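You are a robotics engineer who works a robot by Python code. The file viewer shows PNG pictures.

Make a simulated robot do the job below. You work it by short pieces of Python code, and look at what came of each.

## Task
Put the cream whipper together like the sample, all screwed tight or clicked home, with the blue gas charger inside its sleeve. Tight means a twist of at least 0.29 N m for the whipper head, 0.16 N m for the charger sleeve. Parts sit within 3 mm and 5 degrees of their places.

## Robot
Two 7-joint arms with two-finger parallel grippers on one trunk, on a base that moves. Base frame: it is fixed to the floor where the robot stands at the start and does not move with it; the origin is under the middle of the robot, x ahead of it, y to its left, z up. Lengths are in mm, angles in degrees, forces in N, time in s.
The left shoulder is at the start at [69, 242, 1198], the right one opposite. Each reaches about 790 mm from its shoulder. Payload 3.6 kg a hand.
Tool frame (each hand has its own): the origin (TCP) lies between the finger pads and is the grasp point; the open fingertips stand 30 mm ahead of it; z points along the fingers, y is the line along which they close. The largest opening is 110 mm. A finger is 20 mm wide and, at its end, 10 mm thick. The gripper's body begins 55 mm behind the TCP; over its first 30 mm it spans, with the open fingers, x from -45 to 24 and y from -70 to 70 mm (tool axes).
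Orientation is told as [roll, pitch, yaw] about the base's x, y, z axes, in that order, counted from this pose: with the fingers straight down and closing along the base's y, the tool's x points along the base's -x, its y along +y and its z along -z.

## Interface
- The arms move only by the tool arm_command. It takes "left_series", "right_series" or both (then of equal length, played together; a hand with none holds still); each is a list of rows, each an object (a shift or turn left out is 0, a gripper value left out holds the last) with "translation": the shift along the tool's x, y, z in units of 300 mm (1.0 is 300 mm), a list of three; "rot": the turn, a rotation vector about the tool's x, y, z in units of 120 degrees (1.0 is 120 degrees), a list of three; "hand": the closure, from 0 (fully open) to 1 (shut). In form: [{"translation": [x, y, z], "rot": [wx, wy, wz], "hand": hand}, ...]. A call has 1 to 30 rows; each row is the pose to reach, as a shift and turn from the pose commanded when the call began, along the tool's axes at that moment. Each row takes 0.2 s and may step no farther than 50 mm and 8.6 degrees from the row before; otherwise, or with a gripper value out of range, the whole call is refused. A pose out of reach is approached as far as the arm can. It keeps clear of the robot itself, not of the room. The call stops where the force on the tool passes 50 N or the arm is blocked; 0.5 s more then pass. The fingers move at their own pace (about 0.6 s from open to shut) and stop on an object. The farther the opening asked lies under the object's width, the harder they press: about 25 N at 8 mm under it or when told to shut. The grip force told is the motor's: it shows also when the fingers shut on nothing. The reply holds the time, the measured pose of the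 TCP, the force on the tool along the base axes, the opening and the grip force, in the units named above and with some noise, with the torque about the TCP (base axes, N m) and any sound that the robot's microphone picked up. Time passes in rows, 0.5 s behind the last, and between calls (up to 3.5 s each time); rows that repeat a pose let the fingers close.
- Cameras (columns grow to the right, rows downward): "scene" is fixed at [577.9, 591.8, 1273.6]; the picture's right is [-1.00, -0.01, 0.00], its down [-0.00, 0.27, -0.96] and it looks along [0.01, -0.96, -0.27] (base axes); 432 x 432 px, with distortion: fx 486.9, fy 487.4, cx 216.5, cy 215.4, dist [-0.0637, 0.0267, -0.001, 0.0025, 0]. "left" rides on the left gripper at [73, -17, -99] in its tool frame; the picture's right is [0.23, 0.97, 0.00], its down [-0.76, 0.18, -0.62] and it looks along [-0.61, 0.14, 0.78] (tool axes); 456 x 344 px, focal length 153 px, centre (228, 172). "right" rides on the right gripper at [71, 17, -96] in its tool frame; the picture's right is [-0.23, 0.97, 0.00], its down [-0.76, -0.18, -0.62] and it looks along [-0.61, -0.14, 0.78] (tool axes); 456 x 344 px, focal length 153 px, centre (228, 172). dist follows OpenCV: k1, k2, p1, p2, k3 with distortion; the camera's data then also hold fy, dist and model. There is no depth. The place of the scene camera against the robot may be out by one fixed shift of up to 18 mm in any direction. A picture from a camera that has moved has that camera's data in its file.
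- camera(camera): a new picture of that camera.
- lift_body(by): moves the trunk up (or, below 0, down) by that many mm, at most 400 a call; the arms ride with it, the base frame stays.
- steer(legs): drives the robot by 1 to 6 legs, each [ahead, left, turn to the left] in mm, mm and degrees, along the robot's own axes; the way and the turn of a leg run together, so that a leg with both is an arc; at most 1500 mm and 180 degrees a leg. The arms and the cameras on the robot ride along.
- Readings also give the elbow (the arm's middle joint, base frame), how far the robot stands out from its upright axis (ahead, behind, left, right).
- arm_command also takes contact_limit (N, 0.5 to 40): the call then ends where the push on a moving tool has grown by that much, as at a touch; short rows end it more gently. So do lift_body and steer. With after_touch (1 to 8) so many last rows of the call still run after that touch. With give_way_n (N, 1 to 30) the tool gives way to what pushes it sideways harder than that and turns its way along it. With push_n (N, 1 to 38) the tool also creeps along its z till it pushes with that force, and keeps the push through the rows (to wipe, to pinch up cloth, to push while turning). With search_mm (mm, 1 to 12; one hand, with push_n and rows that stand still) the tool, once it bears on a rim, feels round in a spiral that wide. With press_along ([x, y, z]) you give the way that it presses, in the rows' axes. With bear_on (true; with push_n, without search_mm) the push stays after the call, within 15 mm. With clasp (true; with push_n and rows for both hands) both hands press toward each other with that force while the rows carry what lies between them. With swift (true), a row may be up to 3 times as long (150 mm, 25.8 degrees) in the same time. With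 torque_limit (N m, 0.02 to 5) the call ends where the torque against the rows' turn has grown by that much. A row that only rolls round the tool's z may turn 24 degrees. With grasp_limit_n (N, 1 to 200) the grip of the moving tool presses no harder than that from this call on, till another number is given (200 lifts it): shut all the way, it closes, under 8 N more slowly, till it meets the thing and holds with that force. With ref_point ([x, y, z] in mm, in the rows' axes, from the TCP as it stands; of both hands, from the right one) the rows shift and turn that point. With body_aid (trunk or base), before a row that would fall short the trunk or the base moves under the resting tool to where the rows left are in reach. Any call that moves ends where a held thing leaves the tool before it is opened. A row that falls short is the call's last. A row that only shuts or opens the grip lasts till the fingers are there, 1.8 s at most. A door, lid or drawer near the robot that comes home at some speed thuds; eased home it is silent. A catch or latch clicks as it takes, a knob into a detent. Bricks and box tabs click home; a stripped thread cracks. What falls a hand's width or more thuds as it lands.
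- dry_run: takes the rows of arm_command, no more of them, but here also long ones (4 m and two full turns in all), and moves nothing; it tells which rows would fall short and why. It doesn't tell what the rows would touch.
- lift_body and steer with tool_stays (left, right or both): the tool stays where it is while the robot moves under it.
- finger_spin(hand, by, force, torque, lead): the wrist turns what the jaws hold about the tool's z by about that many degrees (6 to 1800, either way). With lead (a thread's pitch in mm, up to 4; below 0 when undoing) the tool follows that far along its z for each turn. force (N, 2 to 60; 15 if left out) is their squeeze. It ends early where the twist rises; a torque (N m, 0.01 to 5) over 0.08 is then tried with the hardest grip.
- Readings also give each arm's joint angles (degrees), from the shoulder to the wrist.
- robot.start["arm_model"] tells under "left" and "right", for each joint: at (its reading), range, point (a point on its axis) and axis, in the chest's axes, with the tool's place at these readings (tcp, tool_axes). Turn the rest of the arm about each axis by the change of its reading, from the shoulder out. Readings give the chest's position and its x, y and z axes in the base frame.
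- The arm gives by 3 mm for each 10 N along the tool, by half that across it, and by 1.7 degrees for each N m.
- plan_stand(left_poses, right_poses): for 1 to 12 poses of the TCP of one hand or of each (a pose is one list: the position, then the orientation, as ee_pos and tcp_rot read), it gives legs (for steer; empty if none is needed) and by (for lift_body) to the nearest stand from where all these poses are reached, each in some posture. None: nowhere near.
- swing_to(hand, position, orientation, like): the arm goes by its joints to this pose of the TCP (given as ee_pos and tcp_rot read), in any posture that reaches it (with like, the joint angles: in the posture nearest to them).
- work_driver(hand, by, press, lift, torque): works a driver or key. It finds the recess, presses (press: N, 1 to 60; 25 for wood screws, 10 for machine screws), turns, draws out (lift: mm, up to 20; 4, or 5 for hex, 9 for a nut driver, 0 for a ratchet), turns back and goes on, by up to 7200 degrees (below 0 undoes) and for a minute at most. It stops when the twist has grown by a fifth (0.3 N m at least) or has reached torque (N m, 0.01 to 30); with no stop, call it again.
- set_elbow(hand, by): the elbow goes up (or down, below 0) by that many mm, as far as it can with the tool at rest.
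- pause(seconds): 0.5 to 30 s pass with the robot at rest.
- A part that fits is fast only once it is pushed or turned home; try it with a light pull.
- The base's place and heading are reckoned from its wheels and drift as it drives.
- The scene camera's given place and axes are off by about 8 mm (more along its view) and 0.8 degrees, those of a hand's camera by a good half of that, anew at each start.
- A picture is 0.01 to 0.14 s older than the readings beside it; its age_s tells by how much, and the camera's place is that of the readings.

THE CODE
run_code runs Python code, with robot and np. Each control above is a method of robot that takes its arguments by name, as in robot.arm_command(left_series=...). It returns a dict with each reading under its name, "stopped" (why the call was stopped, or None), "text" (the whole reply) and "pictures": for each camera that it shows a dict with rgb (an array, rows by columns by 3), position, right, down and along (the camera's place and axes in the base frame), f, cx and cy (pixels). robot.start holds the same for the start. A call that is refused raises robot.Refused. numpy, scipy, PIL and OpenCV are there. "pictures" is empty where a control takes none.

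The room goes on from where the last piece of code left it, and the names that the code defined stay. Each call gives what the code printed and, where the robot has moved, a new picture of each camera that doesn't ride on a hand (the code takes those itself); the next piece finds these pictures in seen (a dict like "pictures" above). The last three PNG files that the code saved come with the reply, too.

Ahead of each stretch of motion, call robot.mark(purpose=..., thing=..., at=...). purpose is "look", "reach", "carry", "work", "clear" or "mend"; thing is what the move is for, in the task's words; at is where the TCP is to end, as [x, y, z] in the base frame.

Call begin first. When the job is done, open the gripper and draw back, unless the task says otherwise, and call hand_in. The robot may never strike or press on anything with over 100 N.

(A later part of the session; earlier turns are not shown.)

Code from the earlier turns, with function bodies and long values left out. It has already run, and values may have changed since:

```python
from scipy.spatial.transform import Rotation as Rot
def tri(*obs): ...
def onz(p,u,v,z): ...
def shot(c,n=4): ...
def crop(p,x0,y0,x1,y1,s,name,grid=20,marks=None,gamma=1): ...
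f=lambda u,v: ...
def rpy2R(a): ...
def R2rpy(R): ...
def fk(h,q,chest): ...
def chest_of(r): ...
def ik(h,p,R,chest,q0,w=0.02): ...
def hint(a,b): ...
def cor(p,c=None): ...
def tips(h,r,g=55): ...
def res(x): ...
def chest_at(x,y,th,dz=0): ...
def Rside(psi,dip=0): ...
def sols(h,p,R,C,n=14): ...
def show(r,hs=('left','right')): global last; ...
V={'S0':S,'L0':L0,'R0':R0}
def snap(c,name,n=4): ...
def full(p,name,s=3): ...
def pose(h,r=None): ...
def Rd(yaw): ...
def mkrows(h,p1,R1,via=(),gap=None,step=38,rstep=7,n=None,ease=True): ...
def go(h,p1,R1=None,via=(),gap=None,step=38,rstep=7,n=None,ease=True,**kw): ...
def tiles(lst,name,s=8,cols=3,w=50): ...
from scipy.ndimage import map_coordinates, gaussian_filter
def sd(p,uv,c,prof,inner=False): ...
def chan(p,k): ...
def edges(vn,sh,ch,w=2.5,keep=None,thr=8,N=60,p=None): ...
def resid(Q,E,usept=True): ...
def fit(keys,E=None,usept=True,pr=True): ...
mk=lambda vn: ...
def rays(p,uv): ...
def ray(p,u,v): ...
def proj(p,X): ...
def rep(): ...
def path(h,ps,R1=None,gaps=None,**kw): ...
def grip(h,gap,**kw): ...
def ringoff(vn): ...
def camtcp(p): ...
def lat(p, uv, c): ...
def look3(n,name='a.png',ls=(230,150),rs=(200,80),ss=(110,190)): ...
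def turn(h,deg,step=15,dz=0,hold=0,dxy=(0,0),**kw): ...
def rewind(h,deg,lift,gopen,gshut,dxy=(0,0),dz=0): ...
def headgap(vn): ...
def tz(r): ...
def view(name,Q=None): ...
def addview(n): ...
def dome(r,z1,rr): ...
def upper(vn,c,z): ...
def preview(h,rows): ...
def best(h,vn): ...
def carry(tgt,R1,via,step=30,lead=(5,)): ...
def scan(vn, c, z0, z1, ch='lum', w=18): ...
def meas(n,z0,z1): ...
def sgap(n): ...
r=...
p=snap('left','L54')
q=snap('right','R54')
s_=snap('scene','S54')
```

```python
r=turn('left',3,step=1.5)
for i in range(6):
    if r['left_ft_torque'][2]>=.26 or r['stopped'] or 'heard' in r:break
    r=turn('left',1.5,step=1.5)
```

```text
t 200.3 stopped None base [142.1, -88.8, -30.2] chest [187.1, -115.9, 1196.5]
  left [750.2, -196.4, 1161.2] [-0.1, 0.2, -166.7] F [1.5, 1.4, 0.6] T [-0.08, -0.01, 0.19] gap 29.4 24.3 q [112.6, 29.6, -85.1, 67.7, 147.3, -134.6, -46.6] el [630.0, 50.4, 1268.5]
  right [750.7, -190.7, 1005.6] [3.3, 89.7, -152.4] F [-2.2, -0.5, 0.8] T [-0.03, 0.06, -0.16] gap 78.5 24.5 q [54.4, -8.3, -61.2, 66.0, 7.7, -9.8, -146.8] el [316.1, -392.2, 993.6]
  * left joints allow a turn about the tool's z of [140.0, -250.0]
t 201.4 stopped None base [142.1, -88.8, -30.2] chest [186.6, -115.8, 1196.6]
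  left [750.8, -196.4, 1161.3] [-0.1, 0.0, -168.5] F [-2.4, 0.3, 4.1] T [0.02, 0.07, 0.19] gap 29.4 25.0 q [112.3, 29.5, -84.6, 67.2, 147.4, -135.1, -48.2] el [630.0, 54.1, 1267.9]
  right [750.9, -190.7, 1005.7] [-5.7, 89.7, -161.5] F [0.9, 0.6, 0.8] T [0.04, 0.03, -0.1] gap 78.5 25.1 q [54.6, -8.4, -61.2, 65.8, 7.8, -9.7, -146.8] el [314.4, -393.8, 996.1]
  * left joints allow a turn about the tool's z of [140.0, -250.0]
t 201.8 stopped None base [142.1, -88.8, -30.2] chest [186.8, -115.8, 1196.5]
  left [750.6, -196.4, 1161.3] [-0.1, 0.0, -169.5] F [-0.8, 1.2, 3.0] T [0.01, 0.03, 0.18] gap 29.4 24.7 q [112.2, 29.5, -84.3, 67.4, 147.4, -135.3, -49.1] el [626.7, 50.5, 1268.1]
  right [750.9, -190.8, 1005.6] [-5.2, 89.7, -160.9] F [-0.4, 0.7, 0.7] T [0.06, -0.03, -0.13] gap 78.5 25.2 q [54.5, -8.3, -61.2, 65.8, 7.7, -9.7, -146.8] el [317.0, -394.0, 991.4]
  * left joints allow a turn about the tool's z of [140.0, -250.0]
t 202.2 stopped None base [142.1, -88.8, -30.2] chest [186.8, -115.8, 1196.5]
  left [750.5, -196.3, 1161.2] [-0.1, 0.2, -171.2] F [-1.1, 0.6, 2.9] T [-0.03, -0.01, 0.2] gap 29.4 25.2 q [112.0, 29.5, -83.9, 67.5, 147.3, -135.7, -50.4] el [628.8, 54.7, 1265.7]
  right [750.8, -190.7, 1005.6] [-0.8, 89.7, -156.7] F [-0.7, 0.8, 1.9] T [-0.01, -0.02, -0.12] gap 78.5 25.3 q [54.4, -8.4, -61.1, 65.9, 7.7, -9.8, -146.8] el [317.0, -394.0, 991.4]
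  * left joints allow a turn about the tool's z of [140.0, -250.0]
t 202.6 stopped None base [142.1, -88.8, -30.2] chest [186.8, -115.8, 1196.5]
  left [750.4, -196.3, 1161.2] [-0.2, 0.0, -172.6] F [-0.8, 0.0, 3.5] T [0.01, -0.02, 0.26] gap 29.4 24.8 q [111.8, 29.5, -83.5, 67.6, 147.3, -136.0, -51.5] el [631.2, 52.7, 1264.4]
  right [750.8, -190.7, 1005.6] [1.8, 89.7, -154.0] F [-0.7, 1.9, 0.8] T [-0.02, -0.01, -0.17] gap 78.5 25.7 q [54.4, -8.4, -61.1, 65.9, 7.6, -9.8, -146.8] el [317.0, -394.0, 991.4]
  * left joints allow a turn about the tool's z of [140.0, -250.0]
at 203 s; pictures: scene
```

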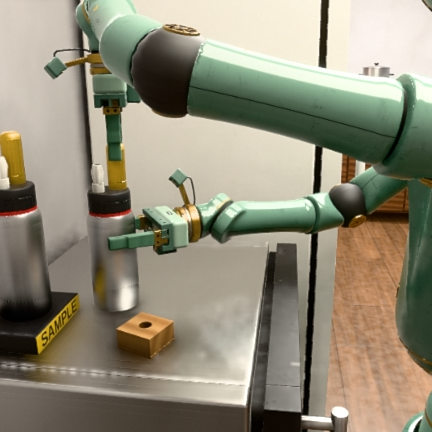

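```python
snap('right','R55')
r=turn('left',3,step=1.5,hold=1)
q=snap('right','R56');tiles([(V['R54'],195,35),(V['R55'],195,35),(q,195,35)],'a.png',s=7,w=76,cols=3)
```

```text
t 203.3 stopped None base [142.1, -88.8, -30.2] chest [186.8, -115.7, 1196.5]
  left [750.7, -196.2, 1161.2] [0.0, -0.1, -175.5] F [-1.2, 0.6, 3.0] T [-0.02, 0.02, 0.23] gap 29.5 24.7 q [111.3, 29.5, -82.7, 67.4, 147.3, -136.7, -54.0] el [631.2, 53.8, 1266.3]
  right [750.8, -190.7, 1005.6] [-0.1, 89.7, -156.1] F [-1.5, 0.0, 0.5] T [0.03, -0.04, -0.22] gap 78.5 25.0 q [54.4, -8.4, -61.0, 65.9, 7.6, -9.8, -146.8] el [317.0, -394.0, 991.4]
  * left joints allow a turn about the tool's z of [140.0, -250.0]
at 203 s; pictures: scene, a.png
```

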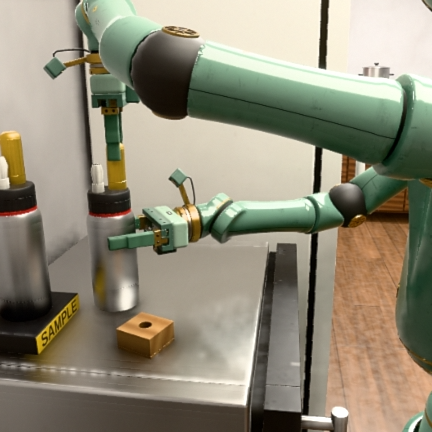

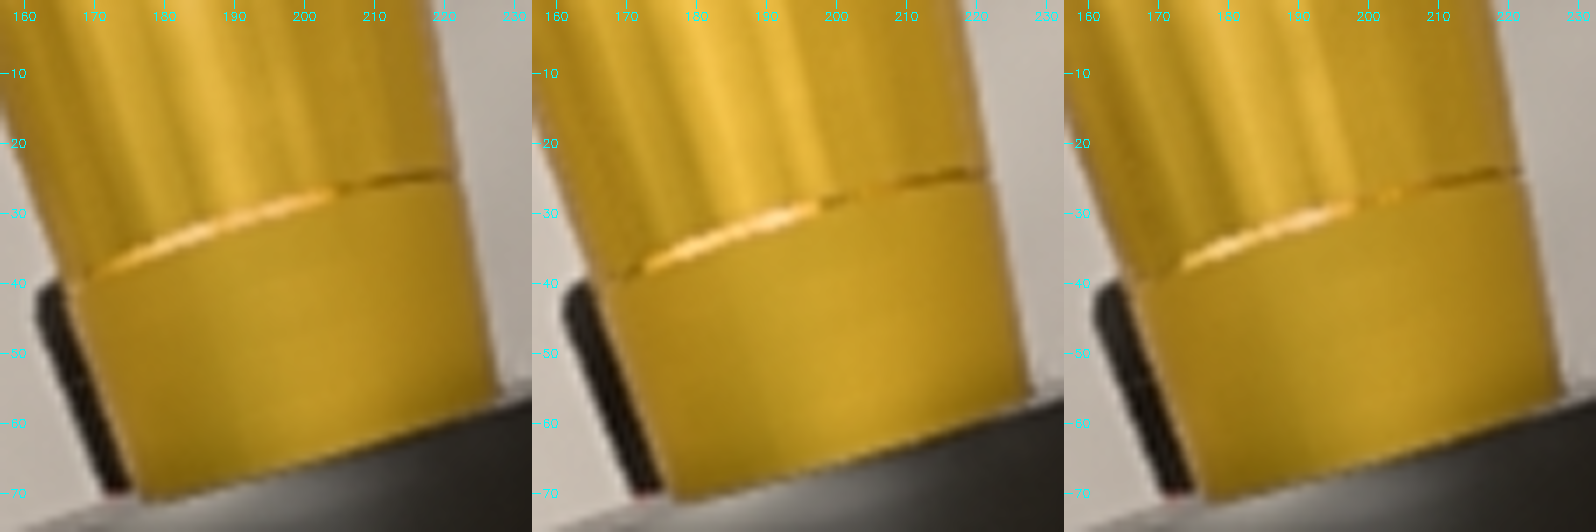

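```python
r=turn('left',5,step=1.7,hold=1)
```

```text
t 204.2 stopped None base [142.1, -88.8, -30.2] chest [186.9, -115.8, 1196.5]
  left [752.4, -195.9, 1161.9] [0.1, -0.1, 179.4] F [-0.7, 1.3, 3.7] T [0.0, 0.0, 0.22] gap 29.5 25.6 q [110.6, 29.4, -81.3, 67.1, 147.3, -137.9, -58.2] el [630.4, 50.9, 1260.8]
  right [750.8, -190.7, 1005.6] [2.8, 89.8, -153.1] F [-0.9, 1.1, 0.7] T [0.01, -0.11, -0.26] gap 78.5 25.1 q [54.3, -8.4, -61.0, 65.9, 7.5, -9.8, -146.9] el [317.0, -394.0, 991.4]
  * left joints allow a turn about the tool's z of [130.0, -260.0]
at 204 s; pictures: scene
```

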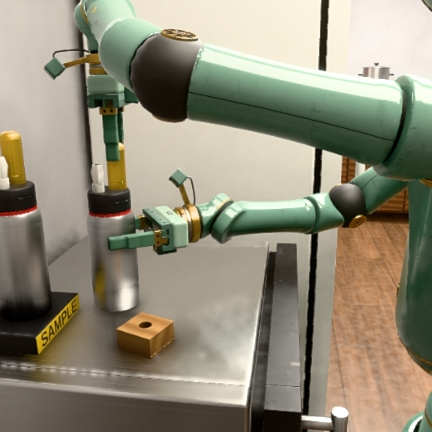

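```python
robot.mark(purpose='clear',thing='charger sleeve',at=[690,-90,1205])
r=grip('left',50);assert r['left_finger_gap']>45
robot.mark(purpose='clear',thing='cream whipper',at=[642,-241,1006])
r=grip('right',110);assert r['right_finger_gap']>100
pl=pose('left')[0];pr,Rr=pose('right')
lr=mkrows('left',[690,-90,1205],pose('left')[1],via=[[pl[0],pl[1],1225],[pl[0],pl[1],1225]],n=8)
rr=mkrows('right',pr-120*Rr[:,2],Rr,n=8)
d=robot.dry_run(left_series=lr,right_series=rr)['text'];print(d);preview('left',lr);assert d.startswith('every')
r=robot.arm_command(left_series=lr,right_series=rr);show(r)
p=snap('left','L57');q=snap('right','R57');s_=snap('scene','S57',8)
crop(s_,0,115,200,370,4,'a.png');crop(q,150,0,310,190,5,'b.png')
print(np.abs(s_['rgb'][120:360,:60].astype(float)-V['S1']['rgb'][120:360,:60]).mean())
```

```text
t 204.8 stopped None base [142.1, -88.8, -30.2] chest [187.2, -115.9, 1196.4]
  left [752.3, -195.4, 1160.1] [0.1, 0.1, 178.9] F [-0.3, -0.4, 0.5] T [0.0, 0.01, 0.01] gap 50.2 0.0 q [110.3, 29.5, -81.0, 67.6, 146.8, -137.8, -58.7] el [630.3, 52.7, 1260.7]
  * left_mean force [-0.41, -0.37, 1.11]
  * right_mean force [-1.28, 1.3, 1.3]
  * left joints allow a turn about the tool's z of [130.0, -260.0]
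t 205.5 stopped None base [142.1, -88.8, -30.2] chest [187.4, -116.0, 1196.5]
  right [751.4, -190.9, 1003.9] [0.7, 89.7, -155.0] F [0.3, 0.1, 0.1] T [0.05, -0.02, 0.03] gap 110.2 0.0 q [54.6, -8.2, -61.3, 66.0, 7.8, -9.7, -146.7] el [315.7, -393.1, 993.4]
  * left_mean force [-0.33, -0.09, 0.28]
  * right_mean force [-0.72, 0.18, 0.74]
  * right joints allow a turn about the tool's z of [110.0, -170.0]
every row is in reach
[ 752. -195. 1176.] 179.0 [ 113.   28.  -82.   65.  149. -140.  -58.] [ 628.   48. 1270.] 0.0
[ 752. -194. 1195.] 179.0 [ 115.   28.  -83.   63.  153. -142.  -58.] [ 624.   46. 1283.] 0.0
[ 746. -184. 1214.] 179.0 [ 118.   29.  -85.   65.  157. -143.  -56.] [ 621.   55. 1296.] 0.0
[ 733. -162. 1217.] 179.0 [ 120.   34.  -86.   72.  159. -143.  -53.] [ 622.   84. 1299.] 0.0
[ 719. -140. 1214.] 179.0 [ 121.   39.  -87.   80.  161. -142.  -51.] [ 621.  111. 1298.] 0.0
[ 708. -120. 1211.] 179.0 [ 122.   43.  -87.   86.  162. -141.  -50.] [ 618.  135. 1295.] 0.0
[ 698. -104. 1208.] 179.0 [ 123.   47.  -88.   91.  162. -141.  -48.] [ 615.  153. 1293.] 0.0
[ 690.  -90. 1205.] 179.0 [ 123.   50.  -88.   95.  163. -141.  -48.] [ 612.  169. 1290.] 0.0
t 208.1 stopped None base [142.1, -88.8, -30.2] chest [187.5, -116.1, 1196.4]
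  left [690.5, -90.7, 1205.6] [0.1, 0.1, 178.9] F [0.6, -0.9, -0.2] T [0.01, -0.01, 0.02] gap 50.2 0.0 q [125.6, 49.6, -91.2, 94.6, 162.6, -138.1, -50.2] el [607.5, 167.7, 1298.9]
  right [641.4, -239.6, 1005.2] [0.7, 89.7, -155.0] F [0.2, 0.2, -0.3] T [0.01, 0.02, 0.02] gap 110.2 0.1 q [43.4, 12.0, -60.5, 100.3, 9.4, -22.8, -141.7] el [227.2, -470.9, 950.2]
  * left joints allow a turn about the tool's z of [120.0, -250.0]
  * right joints allow a turn about the tool's z of [120.0, -170.0]
5.6183101851851855
at 208 s; pictures: scene, a.png, b.png
```

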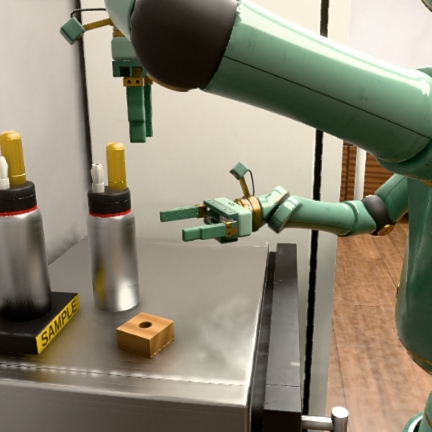

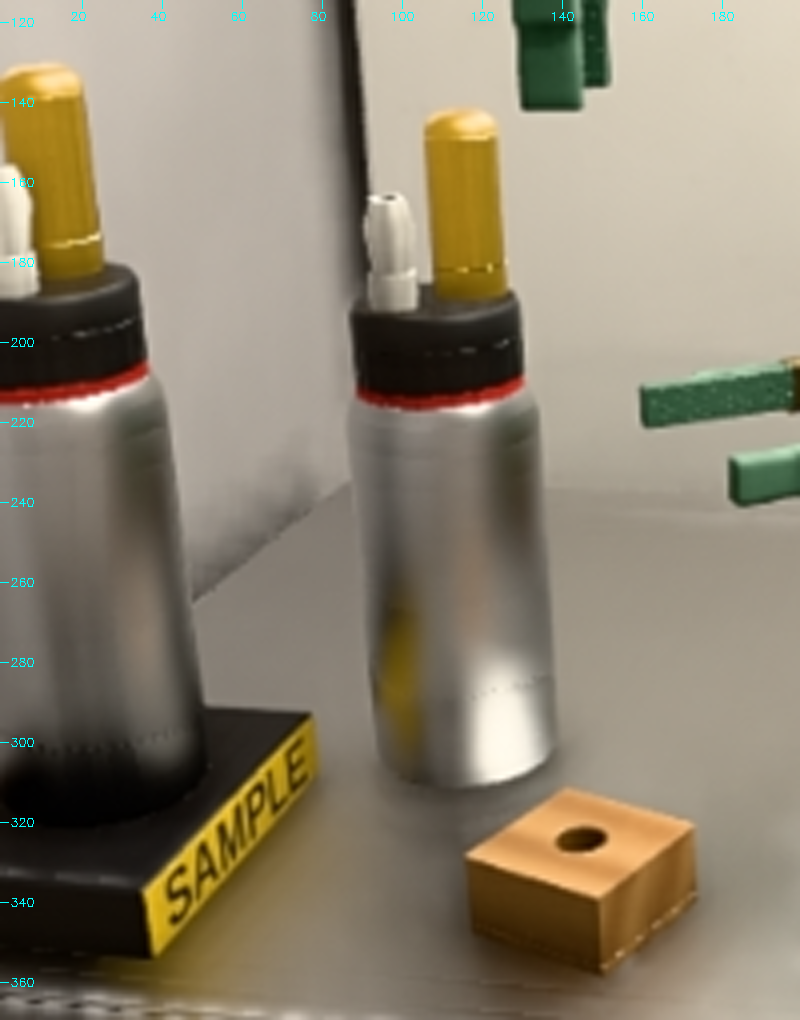

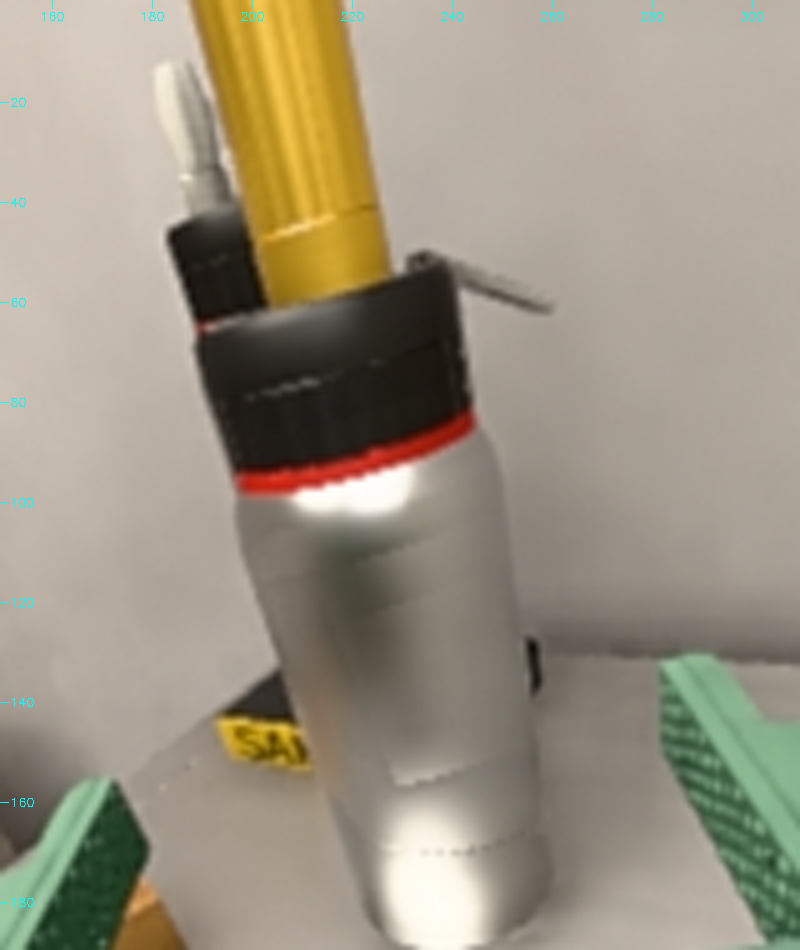

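Request:
hand_in()

```text
Handed in.
```

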